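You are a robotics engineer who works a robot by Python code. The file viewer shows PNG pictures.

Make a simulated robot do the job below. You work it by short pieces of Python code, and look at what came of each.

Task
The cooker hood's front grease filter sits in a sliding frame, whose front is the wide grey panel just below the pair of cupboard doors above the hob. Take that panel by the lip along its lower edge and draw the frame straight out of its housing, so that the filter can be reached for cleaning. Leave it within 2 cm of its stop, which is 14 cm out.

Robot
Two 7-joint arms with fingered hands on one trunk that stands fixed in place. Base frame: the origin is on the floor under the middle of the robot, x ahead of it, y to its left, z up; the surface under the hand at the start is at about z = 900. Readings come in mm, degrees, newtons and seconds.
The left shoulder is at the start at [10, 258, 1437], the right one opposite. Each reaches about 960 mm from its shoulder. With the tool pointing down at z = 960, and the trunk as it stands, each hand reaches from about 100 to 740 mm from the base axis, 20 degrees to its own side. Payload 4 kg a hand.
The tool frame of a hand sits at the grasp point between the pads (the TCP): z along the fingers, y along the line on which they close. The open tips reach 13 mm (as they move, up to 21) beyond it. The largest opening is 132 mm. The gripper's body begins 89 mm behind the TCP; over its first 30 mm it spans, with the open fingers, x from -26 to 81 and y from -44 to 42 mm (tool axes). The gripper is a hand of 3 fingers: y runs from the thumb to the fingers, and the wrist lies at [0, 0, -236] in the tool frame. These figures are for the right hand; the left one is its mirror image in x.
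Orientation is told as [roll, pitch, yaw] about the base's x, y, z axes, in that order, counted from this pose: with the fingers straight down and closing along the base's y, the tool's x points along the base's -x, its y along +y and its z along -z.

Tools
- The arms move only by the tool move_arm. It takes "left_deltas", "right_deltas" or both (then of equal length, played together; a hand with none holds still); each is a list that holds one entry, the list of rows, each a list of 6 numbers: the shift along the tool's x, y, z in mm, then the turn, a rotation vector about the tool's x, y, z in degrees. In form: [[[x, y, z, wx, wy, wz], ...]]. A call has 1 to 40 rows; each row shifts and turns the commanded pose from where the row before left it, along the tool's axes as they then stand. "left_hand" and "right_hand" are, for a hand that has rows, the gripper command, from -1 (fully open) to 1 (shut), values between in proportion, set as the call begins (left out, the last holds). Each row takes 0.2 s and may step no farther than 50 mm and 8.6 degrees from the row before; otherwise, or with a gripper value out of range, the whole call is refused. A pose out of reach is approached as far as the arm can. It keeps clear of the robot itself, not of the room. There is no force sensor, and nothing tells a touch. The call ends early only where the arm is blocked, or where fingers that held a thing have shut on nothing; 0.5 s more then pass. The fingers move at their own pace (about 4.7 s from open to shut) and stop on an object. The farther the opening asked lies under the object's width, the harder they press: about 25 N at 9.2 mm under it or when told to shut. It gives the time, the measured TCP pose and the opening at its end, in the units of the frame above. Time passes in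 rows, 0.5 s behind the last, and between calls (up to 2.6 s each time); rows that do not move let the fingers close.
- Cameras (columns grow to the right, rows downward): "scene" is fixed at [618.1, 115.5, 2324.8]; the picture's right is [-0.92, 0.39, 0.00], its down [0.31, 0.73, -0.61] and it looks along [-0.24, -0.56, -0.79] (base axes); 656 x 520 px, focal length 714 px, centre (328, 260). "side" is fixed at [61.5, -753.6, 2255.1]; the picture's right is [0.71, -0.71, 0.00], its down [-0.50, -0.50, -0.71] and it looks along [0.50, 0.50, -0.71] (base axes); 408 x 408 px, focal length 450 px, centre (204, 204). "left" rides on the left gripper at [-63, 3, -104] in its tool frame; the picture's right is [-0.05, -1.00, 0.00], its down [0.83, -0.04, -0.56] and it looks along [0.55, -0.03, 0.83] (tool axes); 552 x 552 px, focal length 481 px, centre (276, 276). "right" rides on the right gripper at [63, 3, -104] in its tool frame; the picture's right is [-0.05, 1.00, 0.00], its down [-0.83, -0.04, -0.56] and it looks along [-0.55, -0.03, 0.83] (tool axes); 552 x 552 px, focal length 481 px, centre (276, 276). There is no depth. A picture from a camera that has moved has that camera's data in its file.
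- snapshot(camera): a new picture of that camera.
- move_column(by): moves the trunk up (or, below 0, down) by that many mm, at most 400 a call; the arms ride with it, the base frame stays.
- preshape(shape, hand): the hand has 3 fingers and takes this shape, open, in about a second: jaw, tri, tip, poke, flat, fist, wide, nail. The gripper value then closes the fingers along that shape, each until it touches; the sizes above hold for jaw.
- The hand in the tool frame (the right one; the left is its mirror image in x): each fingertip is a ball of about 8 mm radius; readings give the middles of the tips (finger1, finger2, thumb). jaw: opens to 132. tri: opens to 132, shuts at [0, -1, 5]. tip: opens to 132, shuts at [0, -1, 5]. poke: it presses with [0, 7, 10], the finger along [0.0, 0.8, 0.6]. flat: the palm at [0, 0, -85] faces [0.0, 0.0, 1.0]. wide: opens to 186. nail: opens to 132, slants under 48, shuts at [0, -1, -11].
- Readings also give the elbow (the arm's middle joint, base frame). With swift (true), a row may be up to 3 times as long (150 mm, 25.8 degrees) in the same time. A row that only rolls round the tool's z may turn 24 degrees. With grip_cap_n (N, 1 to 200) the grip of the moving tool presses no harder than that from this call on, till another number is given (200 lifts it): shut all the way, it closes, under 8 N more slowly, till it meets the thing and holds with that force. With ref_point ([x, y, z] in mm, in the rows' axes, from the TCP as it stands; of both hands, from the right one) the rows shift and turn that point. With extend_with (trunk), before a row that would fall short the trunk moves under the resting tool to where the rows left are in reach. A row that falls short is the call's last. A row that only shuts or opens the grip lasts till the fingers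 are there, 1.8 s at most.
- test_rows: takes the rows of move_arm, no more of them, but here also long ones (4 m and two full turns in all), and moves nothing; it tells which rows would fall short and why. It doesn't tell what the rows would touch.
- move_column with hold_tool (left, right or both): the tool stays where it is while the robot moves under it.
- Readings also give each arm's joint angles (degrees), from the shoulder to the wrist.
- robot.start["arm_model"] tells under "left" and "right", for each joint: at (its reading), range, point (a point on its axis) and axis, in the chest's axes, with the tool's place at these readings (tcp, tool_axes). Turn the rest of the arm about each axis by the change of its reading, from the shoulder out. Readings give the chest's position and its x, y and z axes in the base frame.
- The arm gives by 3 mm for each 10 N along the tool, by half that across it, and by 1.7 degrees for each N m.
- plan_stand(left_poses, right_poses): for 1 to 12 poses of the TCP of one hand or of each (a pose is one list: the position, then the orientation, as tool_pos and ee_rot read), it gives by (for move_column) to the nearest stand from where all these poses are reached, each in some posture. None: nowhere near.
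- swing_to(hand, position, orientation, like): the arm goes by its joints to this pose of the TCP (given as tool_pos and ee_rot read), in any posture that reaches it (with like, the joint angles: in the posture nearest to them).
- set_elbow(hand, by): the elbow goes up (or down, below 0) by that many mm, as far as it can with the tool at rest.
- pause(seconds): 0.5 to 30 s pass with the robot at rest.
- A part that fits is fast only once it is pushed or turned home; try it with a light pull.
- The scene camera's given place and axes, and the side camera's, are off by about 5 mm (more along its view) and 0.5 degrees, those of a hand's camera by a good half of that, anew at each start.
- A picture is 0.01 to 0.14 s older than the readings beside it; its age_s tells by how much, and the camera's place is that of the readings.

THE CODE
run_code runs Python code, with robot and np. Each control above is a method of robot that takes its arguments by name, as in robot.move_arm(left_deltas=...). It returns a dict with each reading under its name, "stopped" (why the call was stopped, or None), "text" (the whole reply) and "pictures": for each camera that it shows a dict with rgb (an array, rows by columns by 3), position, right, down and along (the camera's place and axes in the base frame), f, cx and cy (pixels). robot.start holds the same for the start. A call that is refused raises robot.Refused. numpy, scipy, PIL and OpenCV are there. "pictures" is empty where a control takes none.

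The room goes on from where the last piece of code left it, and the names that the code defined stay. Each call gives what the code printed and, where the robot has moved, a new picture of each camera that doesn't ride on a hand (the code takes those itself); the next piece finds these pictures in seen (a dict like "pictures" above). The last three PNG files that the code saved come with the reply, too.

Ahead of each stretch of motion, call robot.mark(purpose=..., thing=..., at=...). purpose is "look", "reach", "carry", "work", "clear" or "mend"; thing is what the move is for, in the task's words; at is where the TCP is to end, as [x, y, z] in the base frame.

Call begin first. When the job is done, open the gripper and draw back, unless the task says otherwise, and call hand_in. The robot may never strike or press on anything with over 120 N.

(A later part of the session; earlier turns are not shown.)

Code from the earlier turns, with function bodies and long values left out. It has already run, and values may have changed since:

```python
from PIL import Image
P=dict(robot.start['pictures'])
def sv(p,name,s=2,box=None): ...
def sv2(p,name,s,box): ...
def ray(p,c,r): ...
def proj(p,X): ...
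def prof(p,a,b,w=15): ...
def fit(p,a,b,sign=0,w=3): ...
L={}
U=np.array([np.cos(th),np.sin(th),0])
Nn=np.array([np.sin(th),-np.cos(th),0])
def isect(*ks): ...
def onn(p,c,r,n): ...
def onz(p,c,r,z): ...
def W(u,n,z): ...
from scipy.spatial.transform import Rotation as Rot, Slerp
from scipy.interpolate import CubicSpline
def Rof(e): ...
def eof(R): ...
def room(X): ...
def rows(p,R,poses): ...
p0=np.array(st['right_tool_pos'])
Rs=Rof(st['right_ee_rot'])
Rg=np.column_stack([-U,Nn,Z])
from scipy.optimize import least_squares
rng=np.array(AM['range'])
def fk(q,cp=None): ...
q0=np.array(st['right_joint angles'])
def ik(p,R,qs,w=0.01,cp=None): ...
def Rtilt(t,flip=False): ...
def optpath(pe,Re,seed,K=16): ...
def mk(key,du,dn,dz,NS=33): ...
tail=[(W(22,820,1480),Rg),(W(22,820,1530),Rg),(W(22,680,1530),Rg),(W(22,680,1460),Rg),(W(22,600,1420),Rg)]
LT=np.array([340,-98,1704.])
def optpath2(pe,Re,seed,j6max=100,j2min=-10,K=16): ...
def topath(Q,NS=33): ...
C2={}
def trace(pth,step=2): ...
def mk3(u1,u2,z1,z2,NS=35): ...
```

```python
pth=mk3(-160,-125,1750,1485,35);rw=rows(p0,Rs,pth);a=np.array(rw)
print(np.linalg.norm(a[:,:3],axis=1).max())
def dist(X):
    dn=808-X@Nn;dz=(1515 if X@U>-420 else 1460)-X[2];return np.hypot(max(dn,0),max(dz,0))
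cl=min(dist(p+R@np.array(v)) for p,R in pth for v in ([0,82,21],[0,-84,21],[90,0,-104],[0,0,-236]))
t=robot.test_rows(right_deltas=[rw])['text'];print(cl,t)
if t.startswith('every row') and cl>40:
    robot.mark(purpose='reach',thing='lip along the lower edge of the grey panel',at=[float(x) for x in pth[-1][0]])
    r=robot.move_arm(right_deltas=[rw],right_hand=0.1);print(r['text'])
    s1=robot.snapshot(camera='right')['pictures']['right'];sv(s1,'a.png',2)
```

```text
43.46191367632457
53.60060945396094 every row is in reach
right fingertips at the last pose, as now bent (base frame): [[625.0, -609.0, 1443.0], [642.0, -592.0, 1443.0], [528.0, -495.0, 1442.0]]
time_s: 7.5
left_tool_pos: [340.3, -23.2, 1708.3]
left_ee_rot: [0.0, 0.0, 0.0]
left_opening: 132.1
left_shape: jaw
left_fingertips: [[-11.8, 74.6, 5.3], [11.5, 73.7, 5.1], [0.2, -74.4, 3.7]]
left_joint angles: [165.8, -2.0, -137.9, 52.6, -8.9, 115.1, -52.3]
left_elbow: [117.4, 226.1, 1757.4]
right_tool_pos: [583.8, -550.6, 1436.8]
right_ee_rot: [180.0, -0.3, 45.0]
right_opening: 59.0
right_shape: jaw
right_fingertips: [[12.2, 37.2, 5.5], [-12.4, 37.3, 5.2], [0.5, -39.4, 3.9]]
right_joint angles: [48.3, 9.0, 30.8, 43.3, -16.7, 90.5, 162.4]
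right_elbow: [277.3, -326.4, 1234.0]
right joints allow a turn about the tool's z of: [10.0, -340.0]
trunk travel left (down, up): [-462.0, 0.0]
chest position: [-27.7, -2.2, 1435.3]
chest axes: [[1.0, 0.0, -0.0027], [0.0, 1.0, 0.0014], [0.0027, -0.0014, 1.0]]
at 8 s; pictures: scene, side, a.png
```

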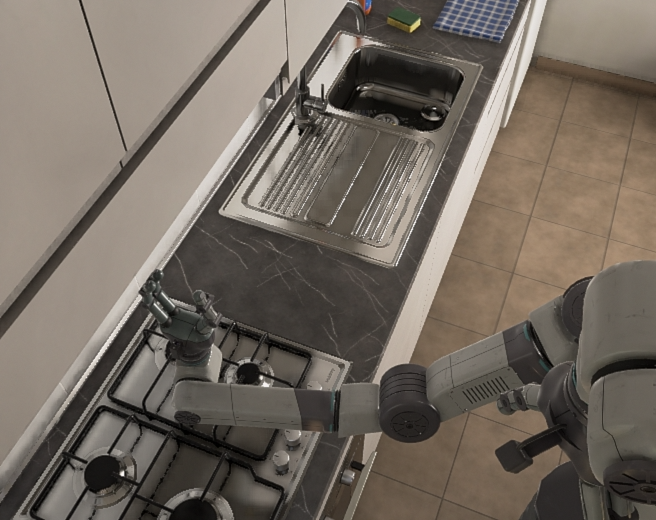

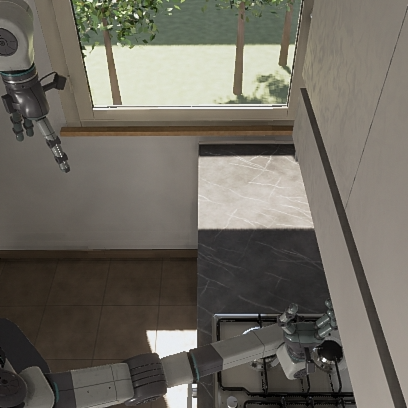

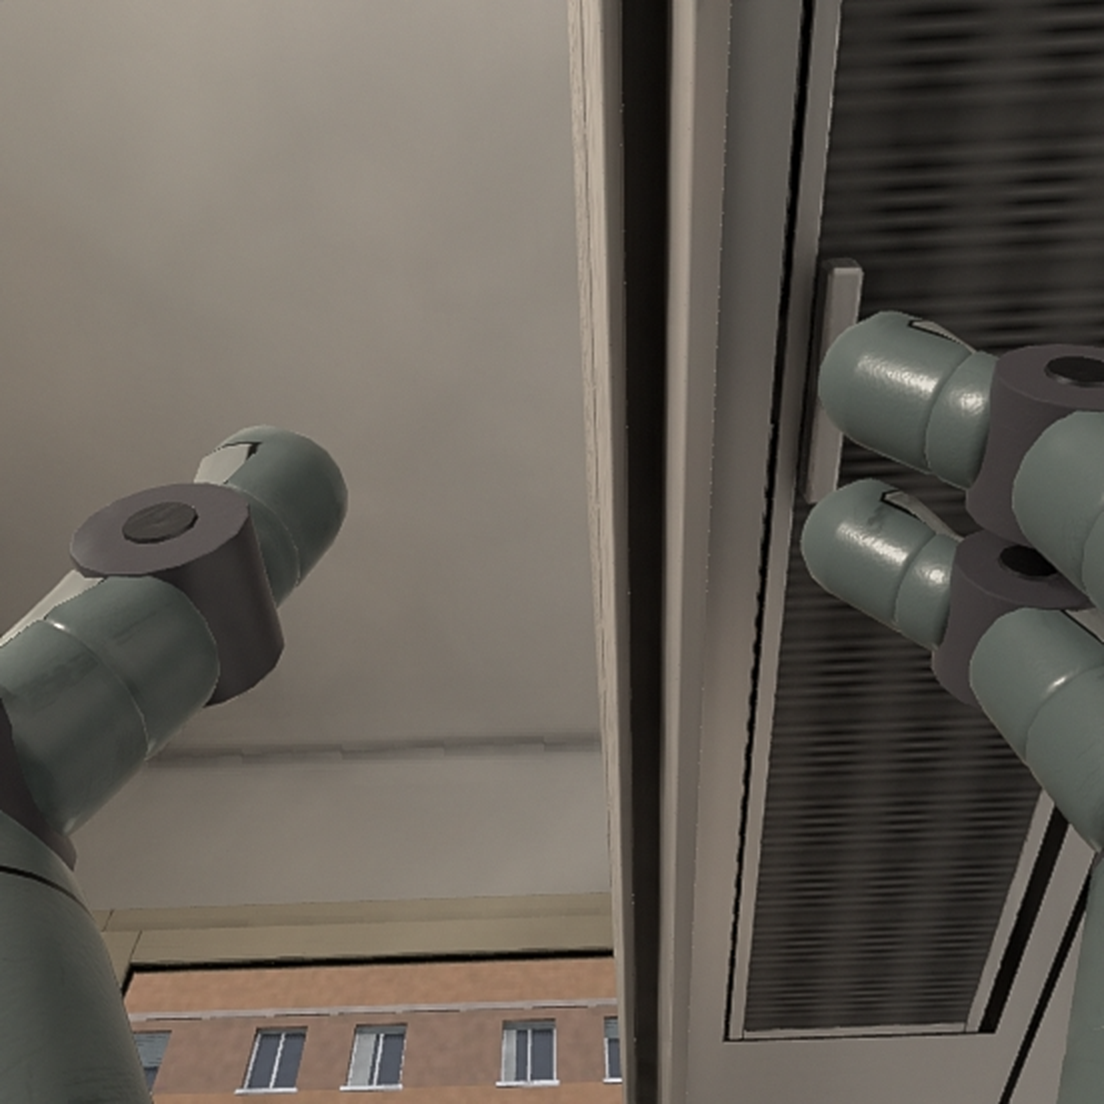

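```python
print(room(s1['position']),room(r['right_tool_pos']))
P['s1']=s1
sv2(s1,'a.png',6,(270,0,450,180));sv2(s1,'b.png',6,(280,380,460,552))
g=np.asarray(s1['rgb']).astype(float).mean(2)
for row in (30,300):
    print([(c,int(g[row-2:row+3,c].mean())) for c in range(295,405,1)])
```

```text
[ -40.   805.4 1332.2] [  23.5  802.1 1436.8]
[(295, 171), (296, 165), (297, 172), (298, 164), (299, 170), (300, 141), (301, 114), (302, 86), (303, 83), (304, 84), (305, 81), (306, 77), (307, 73), (308, 70), (309, 59), (310, 59), (311, 24), (312, 20), (313, 21), (314, 21), (315, 20), (316, 19), (317, 19), (318, 20), (319, 19), (320, 17), (321, 17), (322, 16), (323, 16), (324, 15), (325, 14), (326, 13), (327, 13), (328, 13), (329, 12), (330, 12), (331, 11), (332, 12), (333, 25), (334, 37), (335, 55), (336, 98), (337, 124), (338, 129), (339, 135), (340, 142), (341, 145), (342, 149), (343, 152), (344, 155), (345, 153), (346, 138), (347, 118), (348, 101), (349, 101), (350, 100), (351, 100), (352, 100), (353, 100), (354, 100), (355, 100), (356, 100), (357, 98), (358, 97), (359, 96), (360, 96), (361, 95), (362, 96), (363, 98), (364, 73), (365, 65), (366, 68), (367, 70), (368, 70), (369, 73), (370, 75), (371, 76), (372, 78), (373, 81), (374, 82), (375, 83), (376, 85), (377, 85), (378, 87), (379, 87), (380, 88), (381, 88), (382, 89), (383, 89), (384, 90), (385, 90), (386, 90), (387, 91), (388, 90), (389, 90), (390, 89), (391, 89), (392, 90), (393, 90), (394, 90), (395, 89), (396, 90), (397, 91), (398, 90), (399, 46), (400, 17), (401, 0), (402, 0), (403, 2), (404, 40)]
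[(295, 122), (296, 126), (297, 140), (298, 140), (299, 147), (300, 114), (301, 154), (302, 155), (303, 154), (304, 146), (305, 157), (306, 154), (307, 111), (308, 80), (309, 75), (310, 72), (311, 70), (312, 66), (313, 58), (314, 48), (315, 23), (316, 20), (317, 21), (318, 21), (319, 20), (320, 19), (321, 19), (322, 18), (323, 19), (324, 17), (325, 16), (326, 16), (327, 16), (328, 14), (329, 15), (330, 23), (331, 48), (332, 58), (333, 96), (334, 118), (335, 126), (336, 134), (337, 135), (338, 139), (339, 138), (340, 123), (341, 96), (342, 93), (343, 95), (344, 94), (345, 95), (346, 94), (347, 94), (348, 95), (349, 94), (350, 93), (351, 93), (352, 92), (353, 83), (354, 84), (355, 83), (356, 83), (357, 84), (358, 85), (359, 87), (360, 89), (361, 91), (362, 92), (363, 93), (364, 94), (365, 94), (366, 94), (367, 96), (368, 96), (369, 97), (370, 97), (371, 97), (372, 97), (373, 96), (374, 96), (375, 96), (376, 97), (377, 101), (378, 64), (379, 19), (380, 0), (381, 10), (382, 64), (383, 117), (384, 112), (385, 108), (386, 107), (387, 108), (388, 106), (389, 106), (390, 103), (391, 104), (392, 50), (393, 36), (394, 42), (395, 42), (396, 43), (397, 43), (398, 43), (399, 44), (400, 44), (401, 45), (402, 46), (403, 46), (404, 45)]
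at 8 s; pictures: a.png, b.png
```

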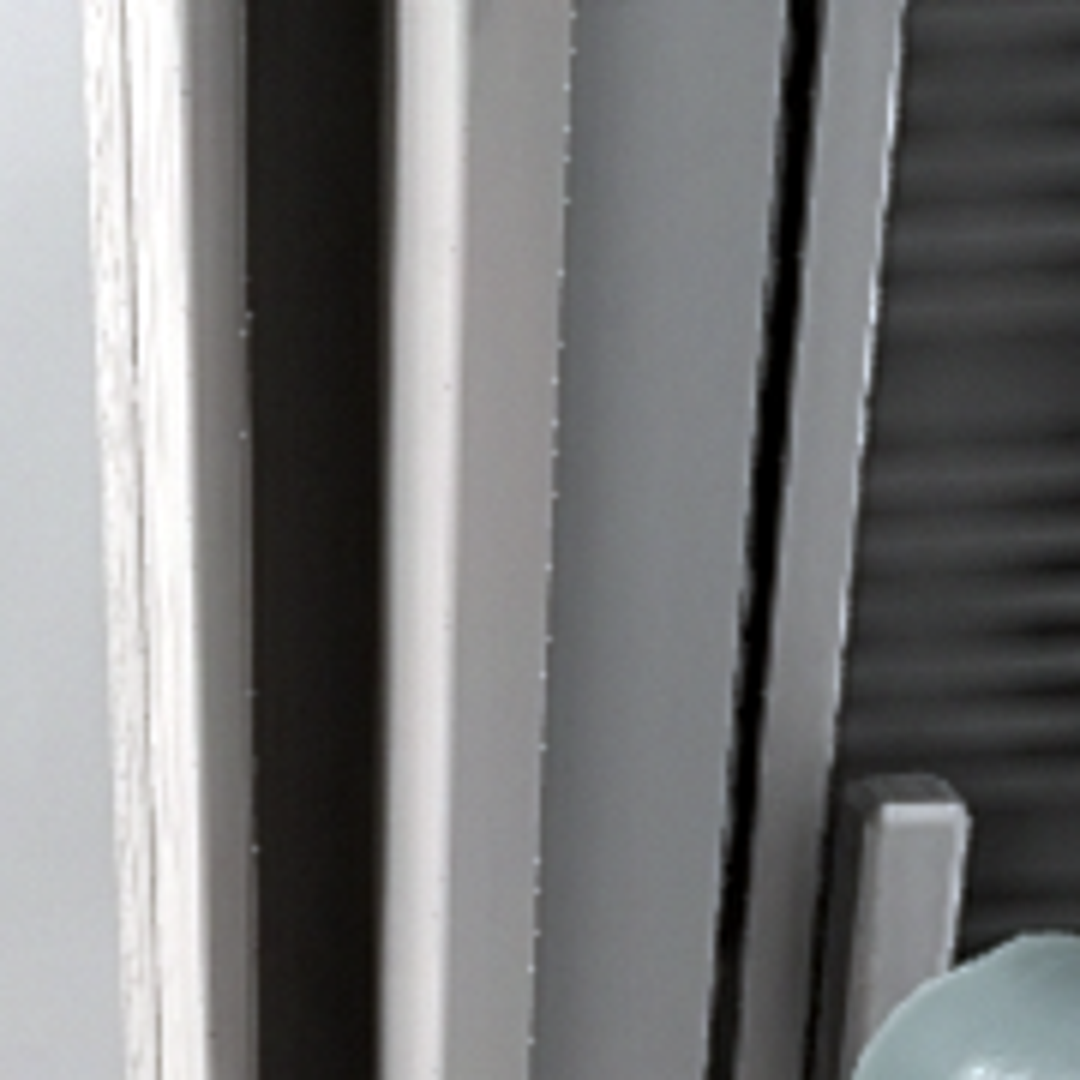

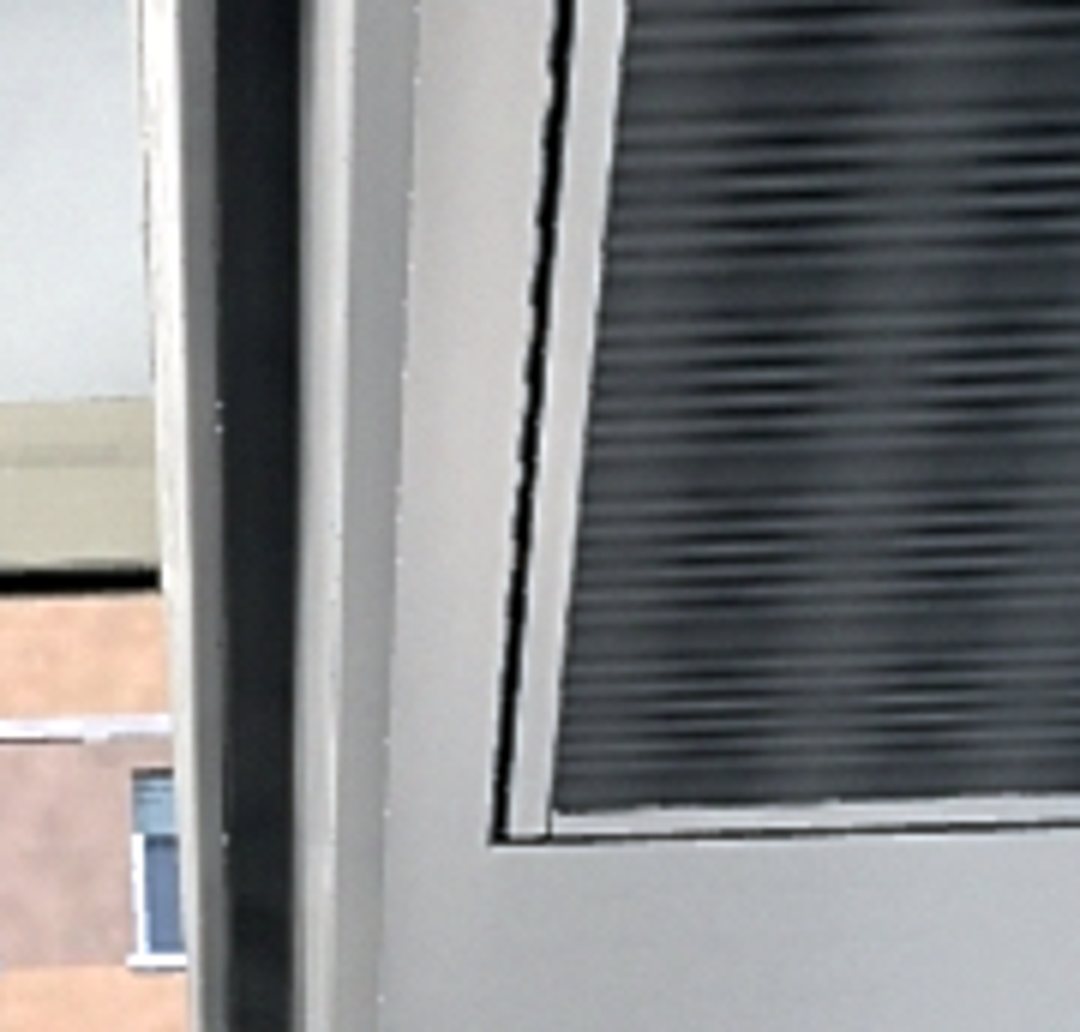

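```python
E={'e0':((285.5,30.5),(297,300.5)),'e1':((301,30.5),(307.5,300.5)),'e2':((311,30.5),(315,300.5)),'e3':((336,30.5),(333,300.5)),'e4':((347,30.5),(340.7,300.5)),'e5':((364,30.5),(353,300.5)),'e6':((399.4,30.5),(378.6,300.5)),'e7':((419,30.5),(392,300.5))}
for k,(a,b) in E.items():
    L[k]=('s1',fit(s1,a,b,w=2));v=L[k][1]
    print(k,v[1:],[onz(s1,*((v[1]+v[2])/2),z)[1] for z in (1490,1520,1545,1690,2200)],[isect(k,o) for o in ('r_bot','r_lip','sc_bot','sd_bot')])
print('catch',[onz(s1,c,r_,1535) for c,r_ in ((416,135),(431,135),(404,251),(412,131))])
print('filter corner',onz(s1,362,521,1545),onz(s1,498,517,1545))
# check of the fixed cameras against the fingertips
pc=np.array(r['right_tool_pos']);Rcur=Rof(r['right_ee_rot'])
from PIL import ImageDraw
ims=[]
for c,box in (('scene',(125,255,225,335)),('side',(260,280,360,360))):
    im=Image.fromarray(seen[c]['rgb']).crop(box).resize((800,640),Image.BICUBIC);d=ImageDraw.Draw(im)
    for t in r['right_fingertips']:
        x,y=(proj(seen[c],pc+Rcur@t)-box[:2])*8;d.ellipse([x-4,y-4,x+4,y+4],fill='red')
    ims.append(np.array(im))
Image.fromarray(np.hstack(ims)).save('a.png')
print([proj(s1,pc+Rcur@t)*2 for t in r['right_fingertips']])
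```

```text
e0 (array([284.9,  30.5]), array([296.2, 300.5]), np.float64(0.21), np.float64(44.83)) [np.float64(807.0), np.float64(807.3), np.float64(807.6), np.float64(809.1), np.float64(814.3)] [array([ 807.5, 1534.3]), array([ 807.6, 1550.9]), array([ 807.6, 1547.8]), array([ 807.7, 1555.7])]
e1 (array([300.9,  30.5]), array([307.5, 300.5]), np.float64(0.14), np.float64(44.88)) [np.float64(811.7), np.float64(812.9), np.float64(813.9), np.float64(819.6), np.float64(839.9)] [array([ 813.2, 1528.8]), array([ 813.9, 1545.3]), array([ 813.6, 1537.6]), array([ 813.6, 1537.9])]
e2 (array([311. ,  30.5]), array([314.6, 300.5]), np.float64(0.22), np.float64(44.94)) [np.float64(814.6), np.float64(816.4), np.float64(817.8), np.float64(826.3), np.float64(856.0)] [array([ 816.7, 1525.5]), array([ 817.6, 1541.9]), array([ 817. , 1531.6]), array([ 816.8, 1528.1])]
e3 (array([335.7,  30.5]), array([332.7, 300.5]), np.float64(0.17), np.float64(44.87)) [np.float64(821.9), np.float64(825.0), np.float64(827.6), np.float64(842.8), np.float64(896.2)] [array([ 824.8, 1517.8]), array([ 826.5, 1534. ]), array([ 824.8, 1518.2]), array([ 823.7, 1507.3])]
e4 (array([347.2,  30.5]), array([340.7, 300.5]), np.float64(0.11), np.float64(44.94)) [np.float64(825.2), np.float64(829.0), np.float64(832.1), np.float64(850.3), np.float64(914.4)] [array([ 828.3, 1514.5]), array([ 830.3, 1530.6]), array([ 828.1, 1512.7]), array([ 826.4, 1499.2])]
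e5 (array([364.3,  30.5]), array([353.2, 300.5]), np.float64(0.17), np.float64(44.9)) [np.float64(830.3), np.float64(835.0), np.float64(838.9), np.float64(861.8), np.float64(942.2)] [array([ 833.4, 1509.7]), array([ 835.9, 1525.6]), array([ 832.6, 1504.9]), array([ 830. , 1488.3])]
e6 (array([399.1,  30.5]), array([378.7, 300.5]), np.float64(0.15), np.float64(44.85)) [np.float64(840.5), np.float64(847.2), np.float64(852.8), np.float64(885.1), np.float64(998.6)] [array([ 842.9, 1500.6]), array([ 846.4, 1516.2]), array([ 840.7, 1490.9]), array([ 836.1, 1469.9])]
e7 (array([418.1,  30.4]), array([391.9, 300.5]), np.float64(0.28), np.float64(44.95)) [np.float64(846.0), np.float64(853.7), np.float64(860.2), np.float64(897.5), np.float64(1028.8)] [array([ 847.6, 1496.1]), array([ 851.6, 1511.6]), array([ 844.6, 1484.3]), array([ 838.8, 1461.8])]
catch [array([  25.8,  861. , 1535. ]), array([  26.1,  867.3, 1535. ]), array([  82.7,  861.2, 1535. ]), array([  24. ,  859.1, 1535. ])]
filter corner [ 338.9  853.6 1545. ] [ 338.8  961.  1545. ]
[array([849.42656093, 393.62787348]), array([829.65287659, 559.2546698 ]), array([254.40914425, 509.5670718 ])]
at 8 s; pictures: a.png
```

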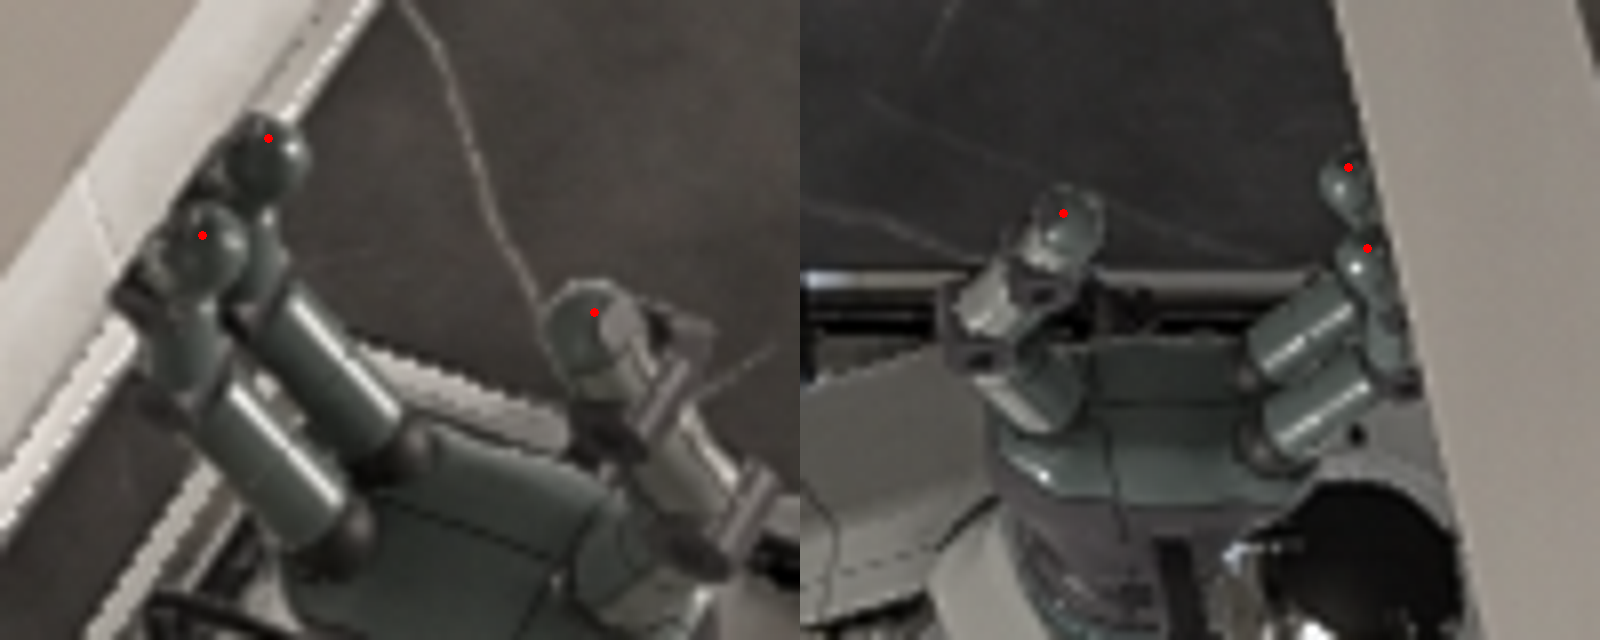

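```python
def cur(r): return np.array(r['right_tool_pos']),Rof(r['right_ee_rot'])
def line(r,pe,Re,N,ease=True):
    p,R=cur(r);wv=np.ones(N)
    if ease and N>3: wv[[0,-1]]=.5
    ss=np.cumsum(wv)/wv.sum();sl=Slerp([0,1],Rot.from_matrix([R,R if Re is None else Re]))
    return rows(p,R,[(p+(pe-p)*s,sl(min(s,1)).as_matrix()) for s in ss])
pe=W(-12,827,1480)
robot.mark(purpose='reach',thing='lip along the lower edge of the grey panel',at=[float(x) for x in pe])
r=robot.move_arm(right_deltas=[line(r,pe,Rg,5)],right_hand=0.45);print(r['text'])
s2=robot.snapshot(camera='right')['pictures']['right'];sv(s2,'a.png',2);print(room(s2['position']),room(r['right_tool_pos']))
```

```text
time_s: 9.7
left_tool_pos: [340.4, -23.3, 1708.3]
left_ee_rot: [0.0, 0.0, 0.0]
left_opening: 132.1
left_shape: jaw
left_fingertips: [[-11.8, 74.6, 5.3], [11.5, 73.7, 5.1], [0.2, -74.4, 3.7]]
left_joint angles: [165.8, -2.0, -137.9, 52.5, -8.9, 115.2, -52.3]
left_elbow: [117.4, 226.1, 1757.4]
right_tool_pos: [573.5, -590.6, 1481.7]
right_ee_rot: [179.9, -0.1, 44.9]
right_opening: 36.4
right_shape: jaw
right_fingertips: [[12.0, 25.9, 5.1], [-12.4, 26.0, 5.3], [0.5, -27.0, 4.1]]
right_joint angles: [50.8, 12.0, 32.7, 45.4, -17.9, 85.7, 166.5]
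right_elbow: [283.0, -344.4, 1250.2]
right joints allow a turn about the tool's z of: [10.0, -350.0]
trunk travel left (down, up): [-462.0, 0.0]
chest position: [-27.7, -2.5, 1435.2]
chest axes: [[1.0, 0.0, -0.0027], [0.0, 1.0, 0.0016], [0.0027, -0.0016, 1.0]]
[ -74.7  825.1 1376.9] [ -12.1  823.1 1481.7]
at 10 s; pictures: scene, side, a.png
```

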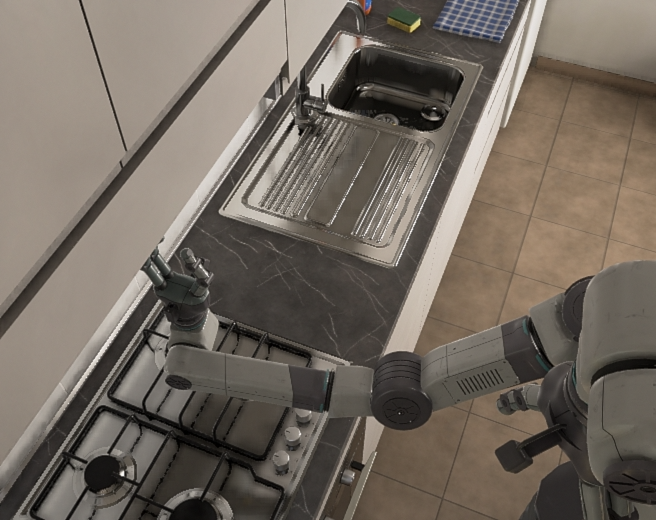

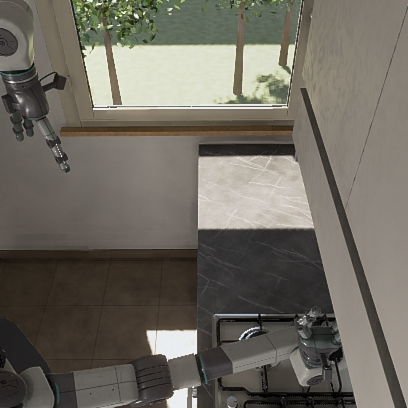

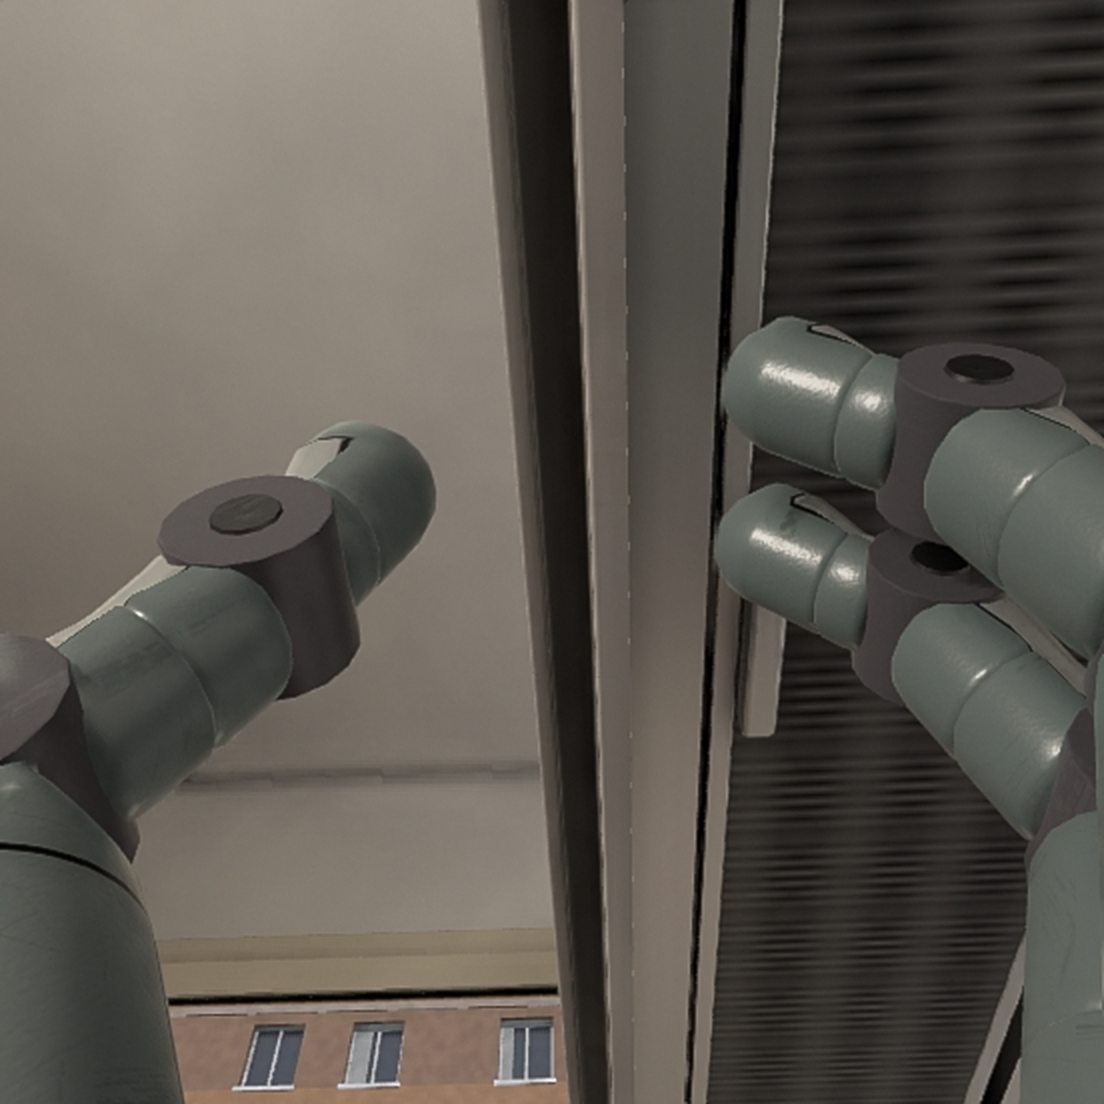

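```python
P['s2']=s2
g=np.asarray(s2['rgb']).astype(float).mean(2)
for row in (30,400):
    print([(c,int(g[row-1:row+2,c].mean())) for c in range(236 if row<100 else 268,322,1)])
E2={'e1':((240.5,30.5),(271.5,400.5)),'e2':((252,30.5),(278.5,400.5)),'e3':((285,30.5),(300,400.5)),'e4':((290,30.5),(303.5,400.5)),'e5':((312.5,30.5),(316,400.5)),'e6':((365,30.5),(349.5,400.5)),'e7':((390.5,30.5),(364,400.5))}
for k,(a,b) in E2.items():
    L[k+'b']=('s2',fit(s2,a,b,w=2));v=L[k+'b'][1]
    print(k,v[1:],[onz(s2,*((v[1]+v[2])/2),z)[1] for z in (1490,1520,1545)],isect(k,k+'b'),[isect(k+'b',o) for o in ('r_bot','r_lip','sc_bot')])
def tri(*obs):
    A=np.zeros((3,3));b=np.zeros(3)
    for p,c,r_ in obs:
        d=ray(p,c,r_);M=np.eye(3)-np.outer(d,d);A+=M;b+=M@p['position']
    return room(np.linalg.solve(A,b))
print('catch end',tri((s1,403,251),(s2,372,368)))
sv2(s2,'a.png',6,(230,0,410,160))
pc,Rcur=cur(r)
ims=[]
for c,box in (('scene',(125,225,225,305)),('side',(260,280,360,360))):
    im=Image.fromarray(seen[c]['rgb']).crop(box).resize((800,640),Image.BICUBIC);d=ImageDraw.Draw(im)
    for t in r['right_fingertips']:
        x,y=(proj(seen[c],pc+Rcur@t)-box[:2])*8;d.ellipse([x-4,y-4,x+4,y+4],fill='red')
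    ims.append(np.array(im))
Image.fromarray(np.hstack(ims)).save('b.png')
im=Image.fromarray(s2['rgb']).resize((1104,1104),Image.BICUBIC);d=ImageDraw.Draw(im)
for t in r['right_fingertips']:
    X=pc+Rcur@t;x,y=proj(s2,X)*2;rr=8*2*481/((X-s2['position'])@s2['along']);d.ellipse([x-rr,y-rr,x+rr,y+rr],outline='red');print(x,y,rr)
im.save('c.png')
```

```text
[(236, 149), (237, 149), (238, 148), (239, 148), (240, 150), (241, 128), (242, 103), (243, 89), (244, 89), (245, 87), (246, 82), (247, 80), (248, 78), (249, 76), (250, 75), (251, 63), (252, 59), (253, 56), (254, 59), (255, 57), (256, 38), (257, 33), (258, 32), (259, 33), (260, 32), (261, 31), (262, 30), (263, 30), (264, 28), (265, 28), (266, 29), (267, 28), (268, 27), (269, 26), (270, 25), (271, 23), (272, 23), (273, 21), (274, 20), (275, 20), (276, 18), (277, 18), (278, 18), (279, 17), (280, 16), (281, 16), (282, 17), (283, 13), (284, 30), (285, 90), (286, 110), (287, 156), (288, 141), (289, 119), (290, 102), (291, 99), (292, 100), (293, 100), (294, 101), (295, 100), (296, 99), (297, 99), (298, 99), (299, 98), (300, 98), (301, 98), (302, 97), (303, 97), (304, 97), (305, 96), (306, 96), (307, 95), (308, 94), (309, 94), (310, 94), (311, 90), (312, 64), (313, 64), (314, 66), (315, 67), (316, 67), (317, 69), (318, 68), (319, 69), (320, 70), (321, 71)]
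[(268, 125), (269, 125), (270, 126), (271, 134), (272, 103), (273, 75), (274, 74), (275, 71), (276, 70), (277, 68), (278, 58), (279, 56), (280, 56), (281, 41), (282, 30), (283, 29), (284, 28), (285, 28), (286, 29), (287, 27), (288, 27), (289, 27), (290, 26), (291, 26), (292, 25), (293, 24), (294, 23), (295, 23), (296, 22), (297, 21), (298, 37), (299, 78), (300, 99), (301, 128), (302, 99), (303, 92), (304, 93), (305, 92), (306, 92), (307, 92), (308, 93), (309, 91), (310, 90), (311, 89), (312, 89), (313, 88), (314, 86), (315, 89), (316, 99), (317, 101), (318, 102), (319, 101), (320, 102), (321, 103)]
e1 (array([241.4,  30.4]), array([272.5, 400.4]), np.float64(0.07), np.float64(44.76)) [np.float64(817.2), np.float64(815.1), np.float64(813.4)] [ 813.7 1540.6] [array([ 814.6, 1527.5]), array([ 813.3, 1545.8]), array([ 813.9, 1536.9])]
e2 (array([251.5,  30.5]), array([278.1, 400.5]), np.float64(0.23), np.float64(44.86)) [np.float64(819.3), np.float64(817.7), np.float64(816.4)] [ 817.1 1532.3] [array([ 817.5, 1524.8]), array([ 816.5, 1542.9]), array([ 817.1, 1531.5])]
e3 (array([285.4,  30.5]), array([299.4, 400.5]), np.float64(0.25), np.float64(44.82)) [np.float64(826.4), np.float64(826.8), np.float64(827.1)] [ 827.  1538.9] [array([ 826.7, 1516. ]), array([ 826.9, 1533.6]), array([ 826.7, 1515. ])]
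e4 (array([289.3,  30.5]), array([302.4, 400.5]), np.float64(0.08), np.float64(44.72)) [np.float64(827.3), np.float64(827.9), np.float64(828.4)] [ 827.7 1509.9] [array([ 827.8, 1514.9]), array([ 828.2, 1532.5]), array([ 827.8, 1513.2])]
e5 (array([311.9,  30.5]), array([315.7, 400.5]), np.float64(0.17), np.float64(44.84)) [np.float64(832.0), np.float64(833.8), np.float64(835.3)] [ 833.1 1508. ] [array([ 833.2, 1509.8]), array([ 834.3, 1527.1]), array([ 832.9, 1504.4])]
e6 (array([365.6,  30.5]), array([349. , 400.5]), np.float64(0.14), np.float64(44.81)) [np.float64(843.3), np.float64(848.1), np.float64(852.1)] [ 850.5 1534.8] [array([ 844.7, 1498.8]), array([ 847.4, 1515.3]), array([ 842.9, 1487.3])]
e7 (array([390. ,  30.5]), array([363.5, 400.5]), np.float64(0.31), np.float64(44.93)) [np.float64(848.4), np.float64(854.5), np.float64(859.7)] [ 857.6 1535. ] [array([ 849.3, 1494.5]), array([ 852.6, 1510.7]), array([ 846.5, 1481. ])]
catch end [  83.8  861.1 1536.9]
766.9400842015115 393.04657557602013 64.75586458585506
754.6410220820791 555.9479932026271 58.07688205977152
355.45274971380445 496.69121344160214 61.14360411180951
at 10 s; pictures: a.png, b.png, c.png
```

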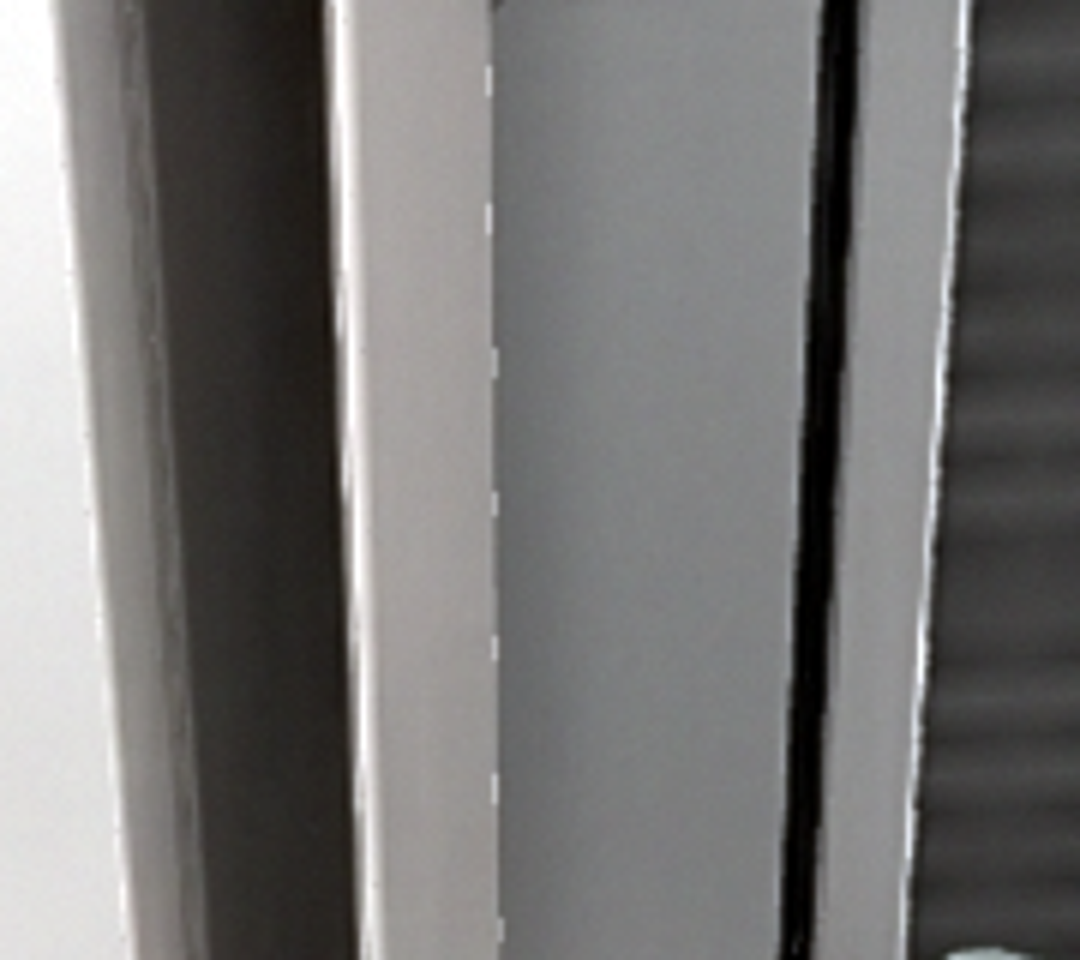

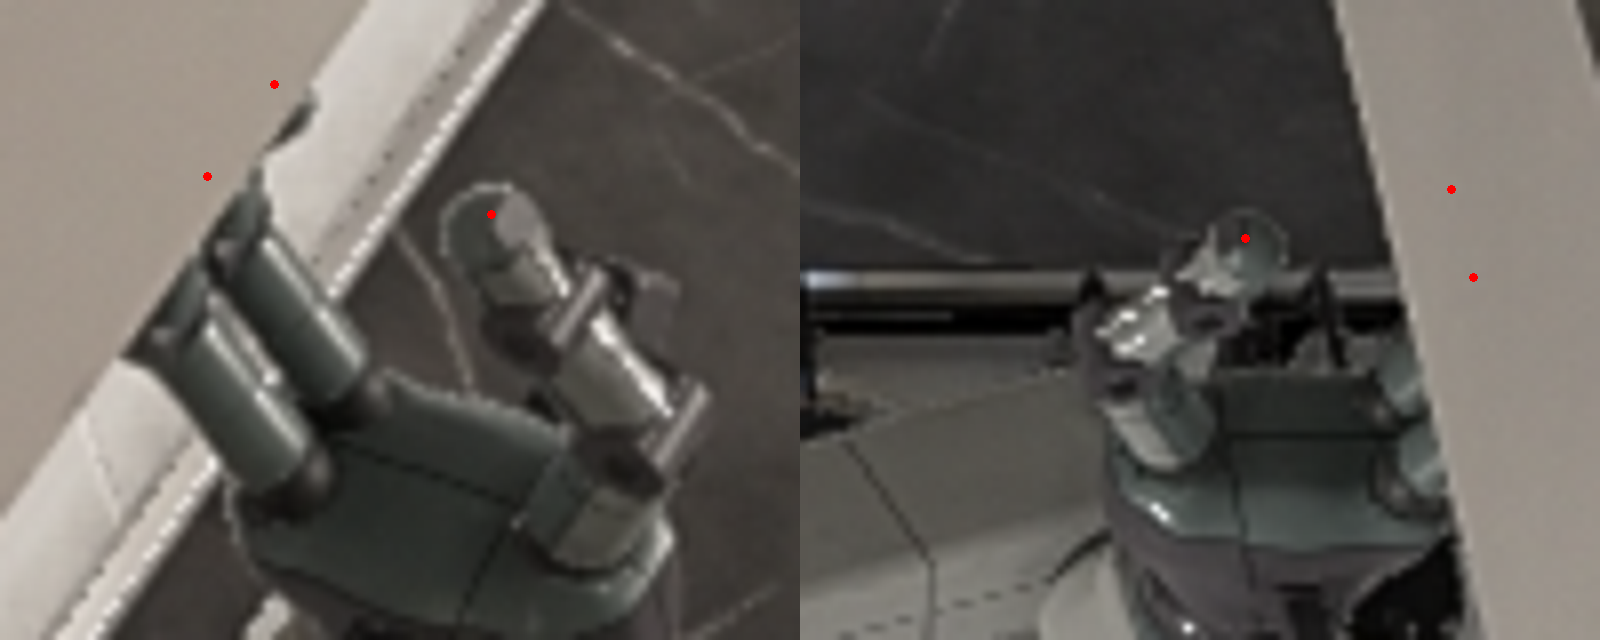

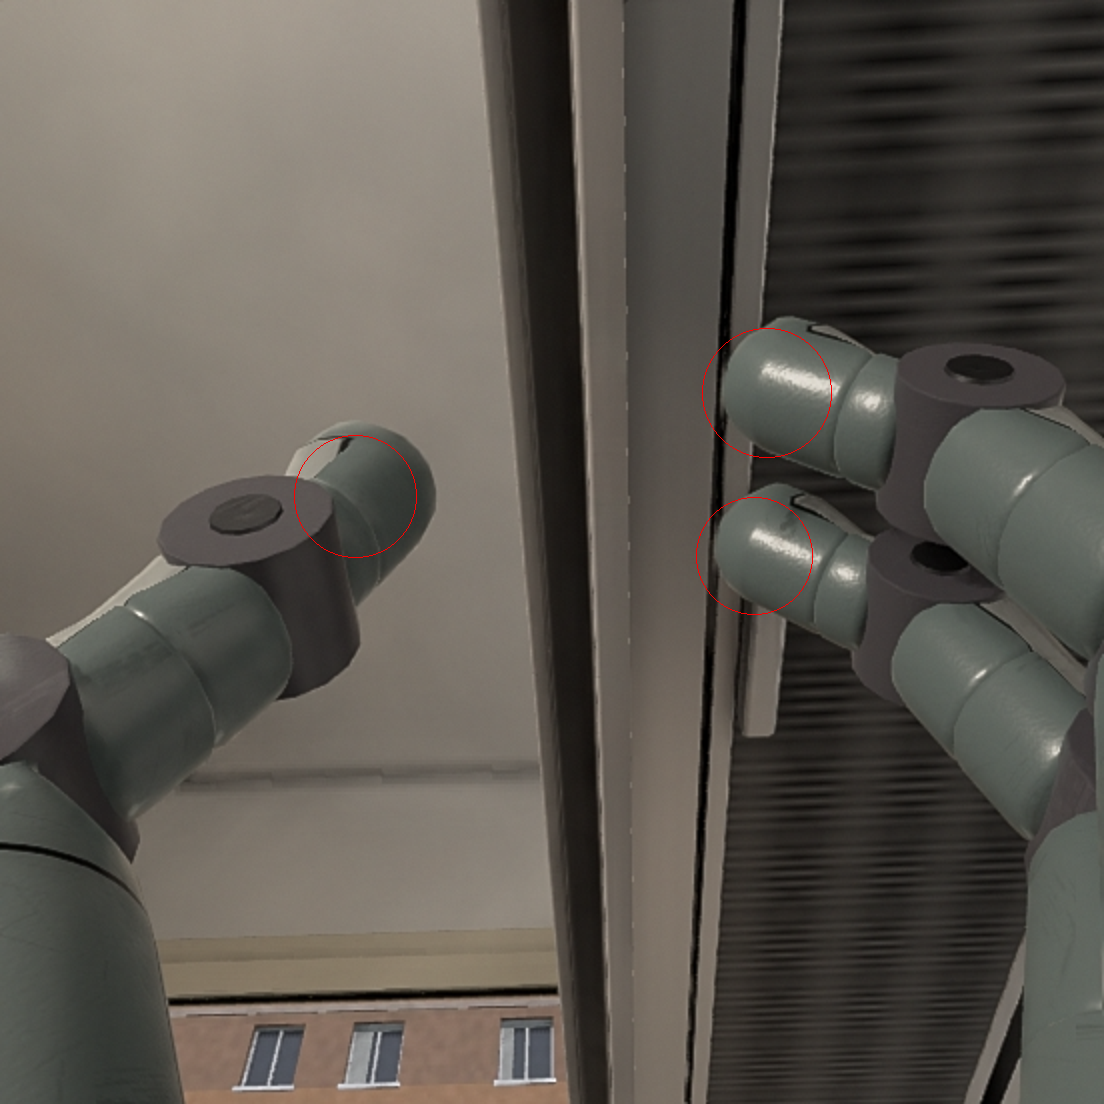

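```python
pe=W(-12,828,1519.5)
robot.mark(purpose='reach',thing='lip along the lower edge of the grey panel',at=[float(x) for x in pe])
r=robot.move_arm(right_deltas=[line(r,pe,None,5)]);print(room(r['right_tool_pos']),r['stopped'])
if not r['stopped']:
    r=robot.move_arm(right_deltas=[[[0]*6]],right_hand=1);print(r['text'])
s3=robot.snapshot(camera='right')['pictures']['right'];sv(s3,'a.png',2);print(room(s3['position']),room(r['right_tool_pos']))
pc,Rcur=cur(r)
print(robot.test_rows(right_deltas=[line(r,pc-137*Nn,None,16)])['text'])
```

```text
[ -11.3  827.  1518.2] None
time_s: 13.4
left_tool_pos: [340.1, -23.1, 1708.3]
left_ee_rot: [0.0, 0.0, 0.0]
left_opening: 132.1
left_shape: jaw
left_fingertips: [[-11.8, 74.6, 5.3], [11.5, 73.7, 5.1], [0.2, -74.4, 3.7]]
left_joint angles: [165.7, -2.1, -138.0, 52.4, -8.9, 115.2, -52.3]
left_elbow: [117.4, 226.1, 1757.4]
right_tool_pos: [576.7, -592.6, 1518.7]
right_ee_rot: [179.9, -0.1, 44.9]
right_opening: 3.2
right_shape: jaw
right_fingertips: [[11.7, 9.4, 4.4], [-11.8, 9.0, 3.5], [-0.2, -7.8, 4.2]]
right_joint angles: [52.7, 12.4, 31.7, 47.5, -18.0, 81.6, 166.9]
right_elbow: [286.7, -348.0, 1257.9]
right joints allow a turn about the tool's z of: [10.0, -350.0]
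trunk travel left (down, up): [-462.0, 0.0]
chest position: [-25.5, -1.7, 1435.5]
chest axes: [[1.0, 0.0, -0.0022], [0.0, 1.0, 0.0012], [0.0022, -0.0012, 1.0]]
[ -74.1  830.  1414.5] [ -11.2  826.8 1518.7]
every row is in reach
right fingertips at the last pose, as now bent (base frame): [[478.0, -512.0, 1524.0], [495.0, -495.0, 1522.0], [475.0, -492.0, 1522.0]]
at 13 s; pictures: scene, side, a.png
```

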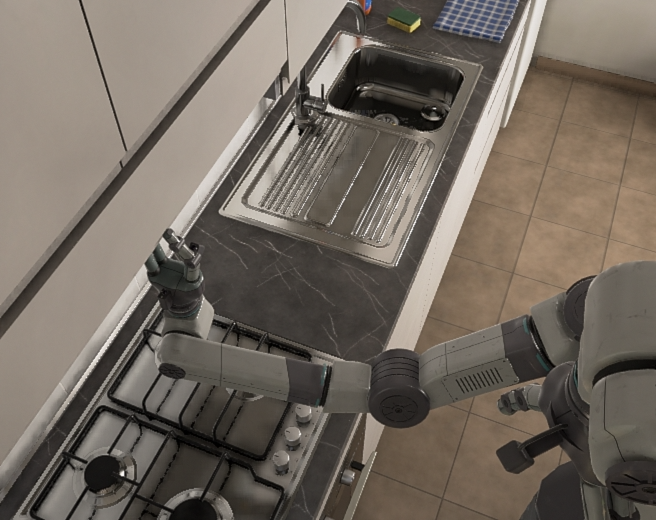

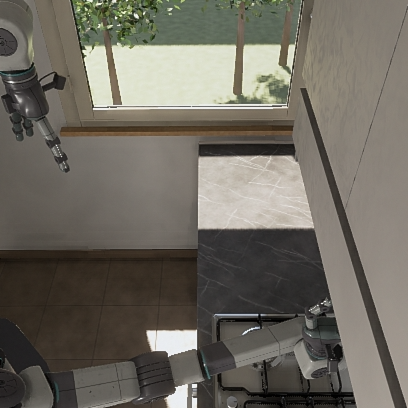

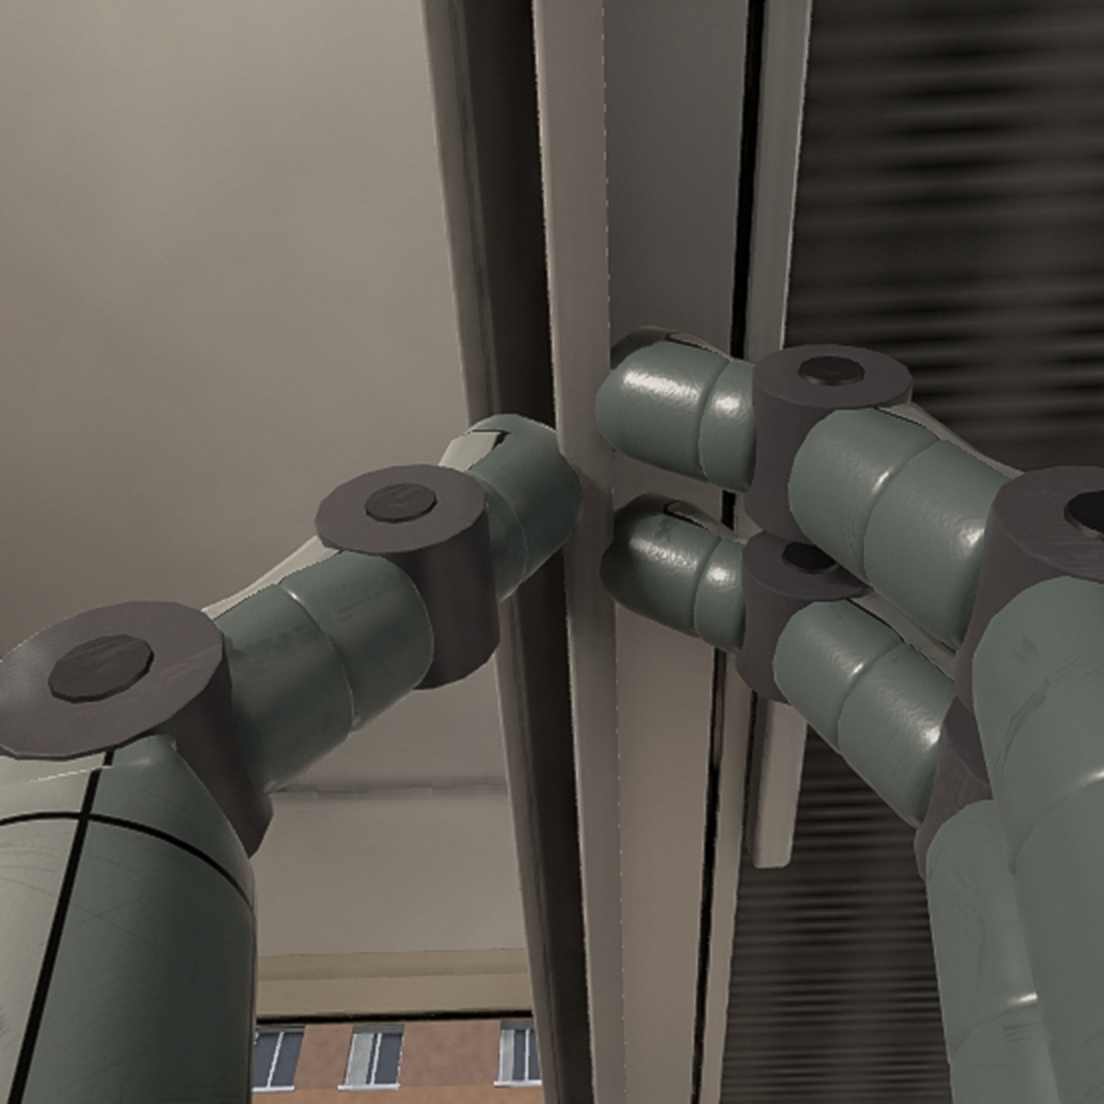

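```python
P['s3']=s3
E3={'e1':((212,10.5),(232,190.5)),'e4':((266.5,10.5),(276,190.5)),'e5':((301.5,10.5),(304.5,160.5)),'e6':((374,10.5),(366,160.5)),'e7':((405,10.5),(394,160.5))}
for k,(a,b) in E3.items():
    L[k+'c']=('s3',fit(s3,a,b,w=2));v=L[k+'c'][1]
    print(k,v[1:],[onz(s3,*((v[1]+v[2])/2),z)[1] for z in (1520,1545)],isect(k,k+'c'))
print('catch end',tri((s1,403,251),(s2,372,368)),tri((s1,403,251),(s3,376.5,433.5)),tri((s2,372,368),(s3,376.5,433.5)))
def slope(k):
    c,v=L[k];d=ray(P[c],*((v[1]+v[2])/2));return d@Nn/d[2]
for a,b in (('e1','e7'),('e1','e6'),('e4','e5')):
    w=np.array([slope(b+s)-slope(a+s) for s in ('','b','c')]);zc=np.array([s['position'][2] for s in (s1,s2,s3)])
    print(a,b,np.polyfit(1/w,zc,1))
sv2(s3,'a.png',6,(210,150,390,330))
sv2(seen['scene'],'b.png',12,(135,205,215,285))
```

```text
e1 (array([212.4,  10.5]), array([232.4, 190.5]), np.float64(0.21), np.float64(44.83)) [np.float64(817.1), np.float64(814.0)] [ 813.9 1546.1]
e4 (array([266.6,  10.5]), array([276.6, 190.5]), np.float64(0.13), np.float64(44.88)) [np.float64(827.5), np.float64(826.9)] [ 827.7 1510.1]
e5 (array([301.6,  10.5]), array([304.7, 160.5]), np.float64(0.2), np.float64(44.87)) [np.float64(834.2), np.float64(835.3)] [ 834.  1513.7]
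e6 (array([373.7,  10.5]), array([366. , 160.5]), np.float64(0.14), np.float64(44.82)) [np.float64(848.1), np.float64(852.4)] [ 851.2 1537.7]
e7 (array([405.3,  10.5]), array([392.8, 160.4]), np.float64(0.15), np.float64(44.82)) [np.float64(854.2), np.float64(859.9)] [ 857.8 1535.8]
catch end [  83.8  861.1 1536.9] [  85.   861.6 1538.9] [  88.3  862.  1541.5]
e1 e7 [ -47.01562074 1548.04943837]
e1 e6 [ -39.82489413 1549.83169134]
e4 e5 [  -5.23737392 1498.83403889]
at 13 s; pictures: a.png, b.png
```

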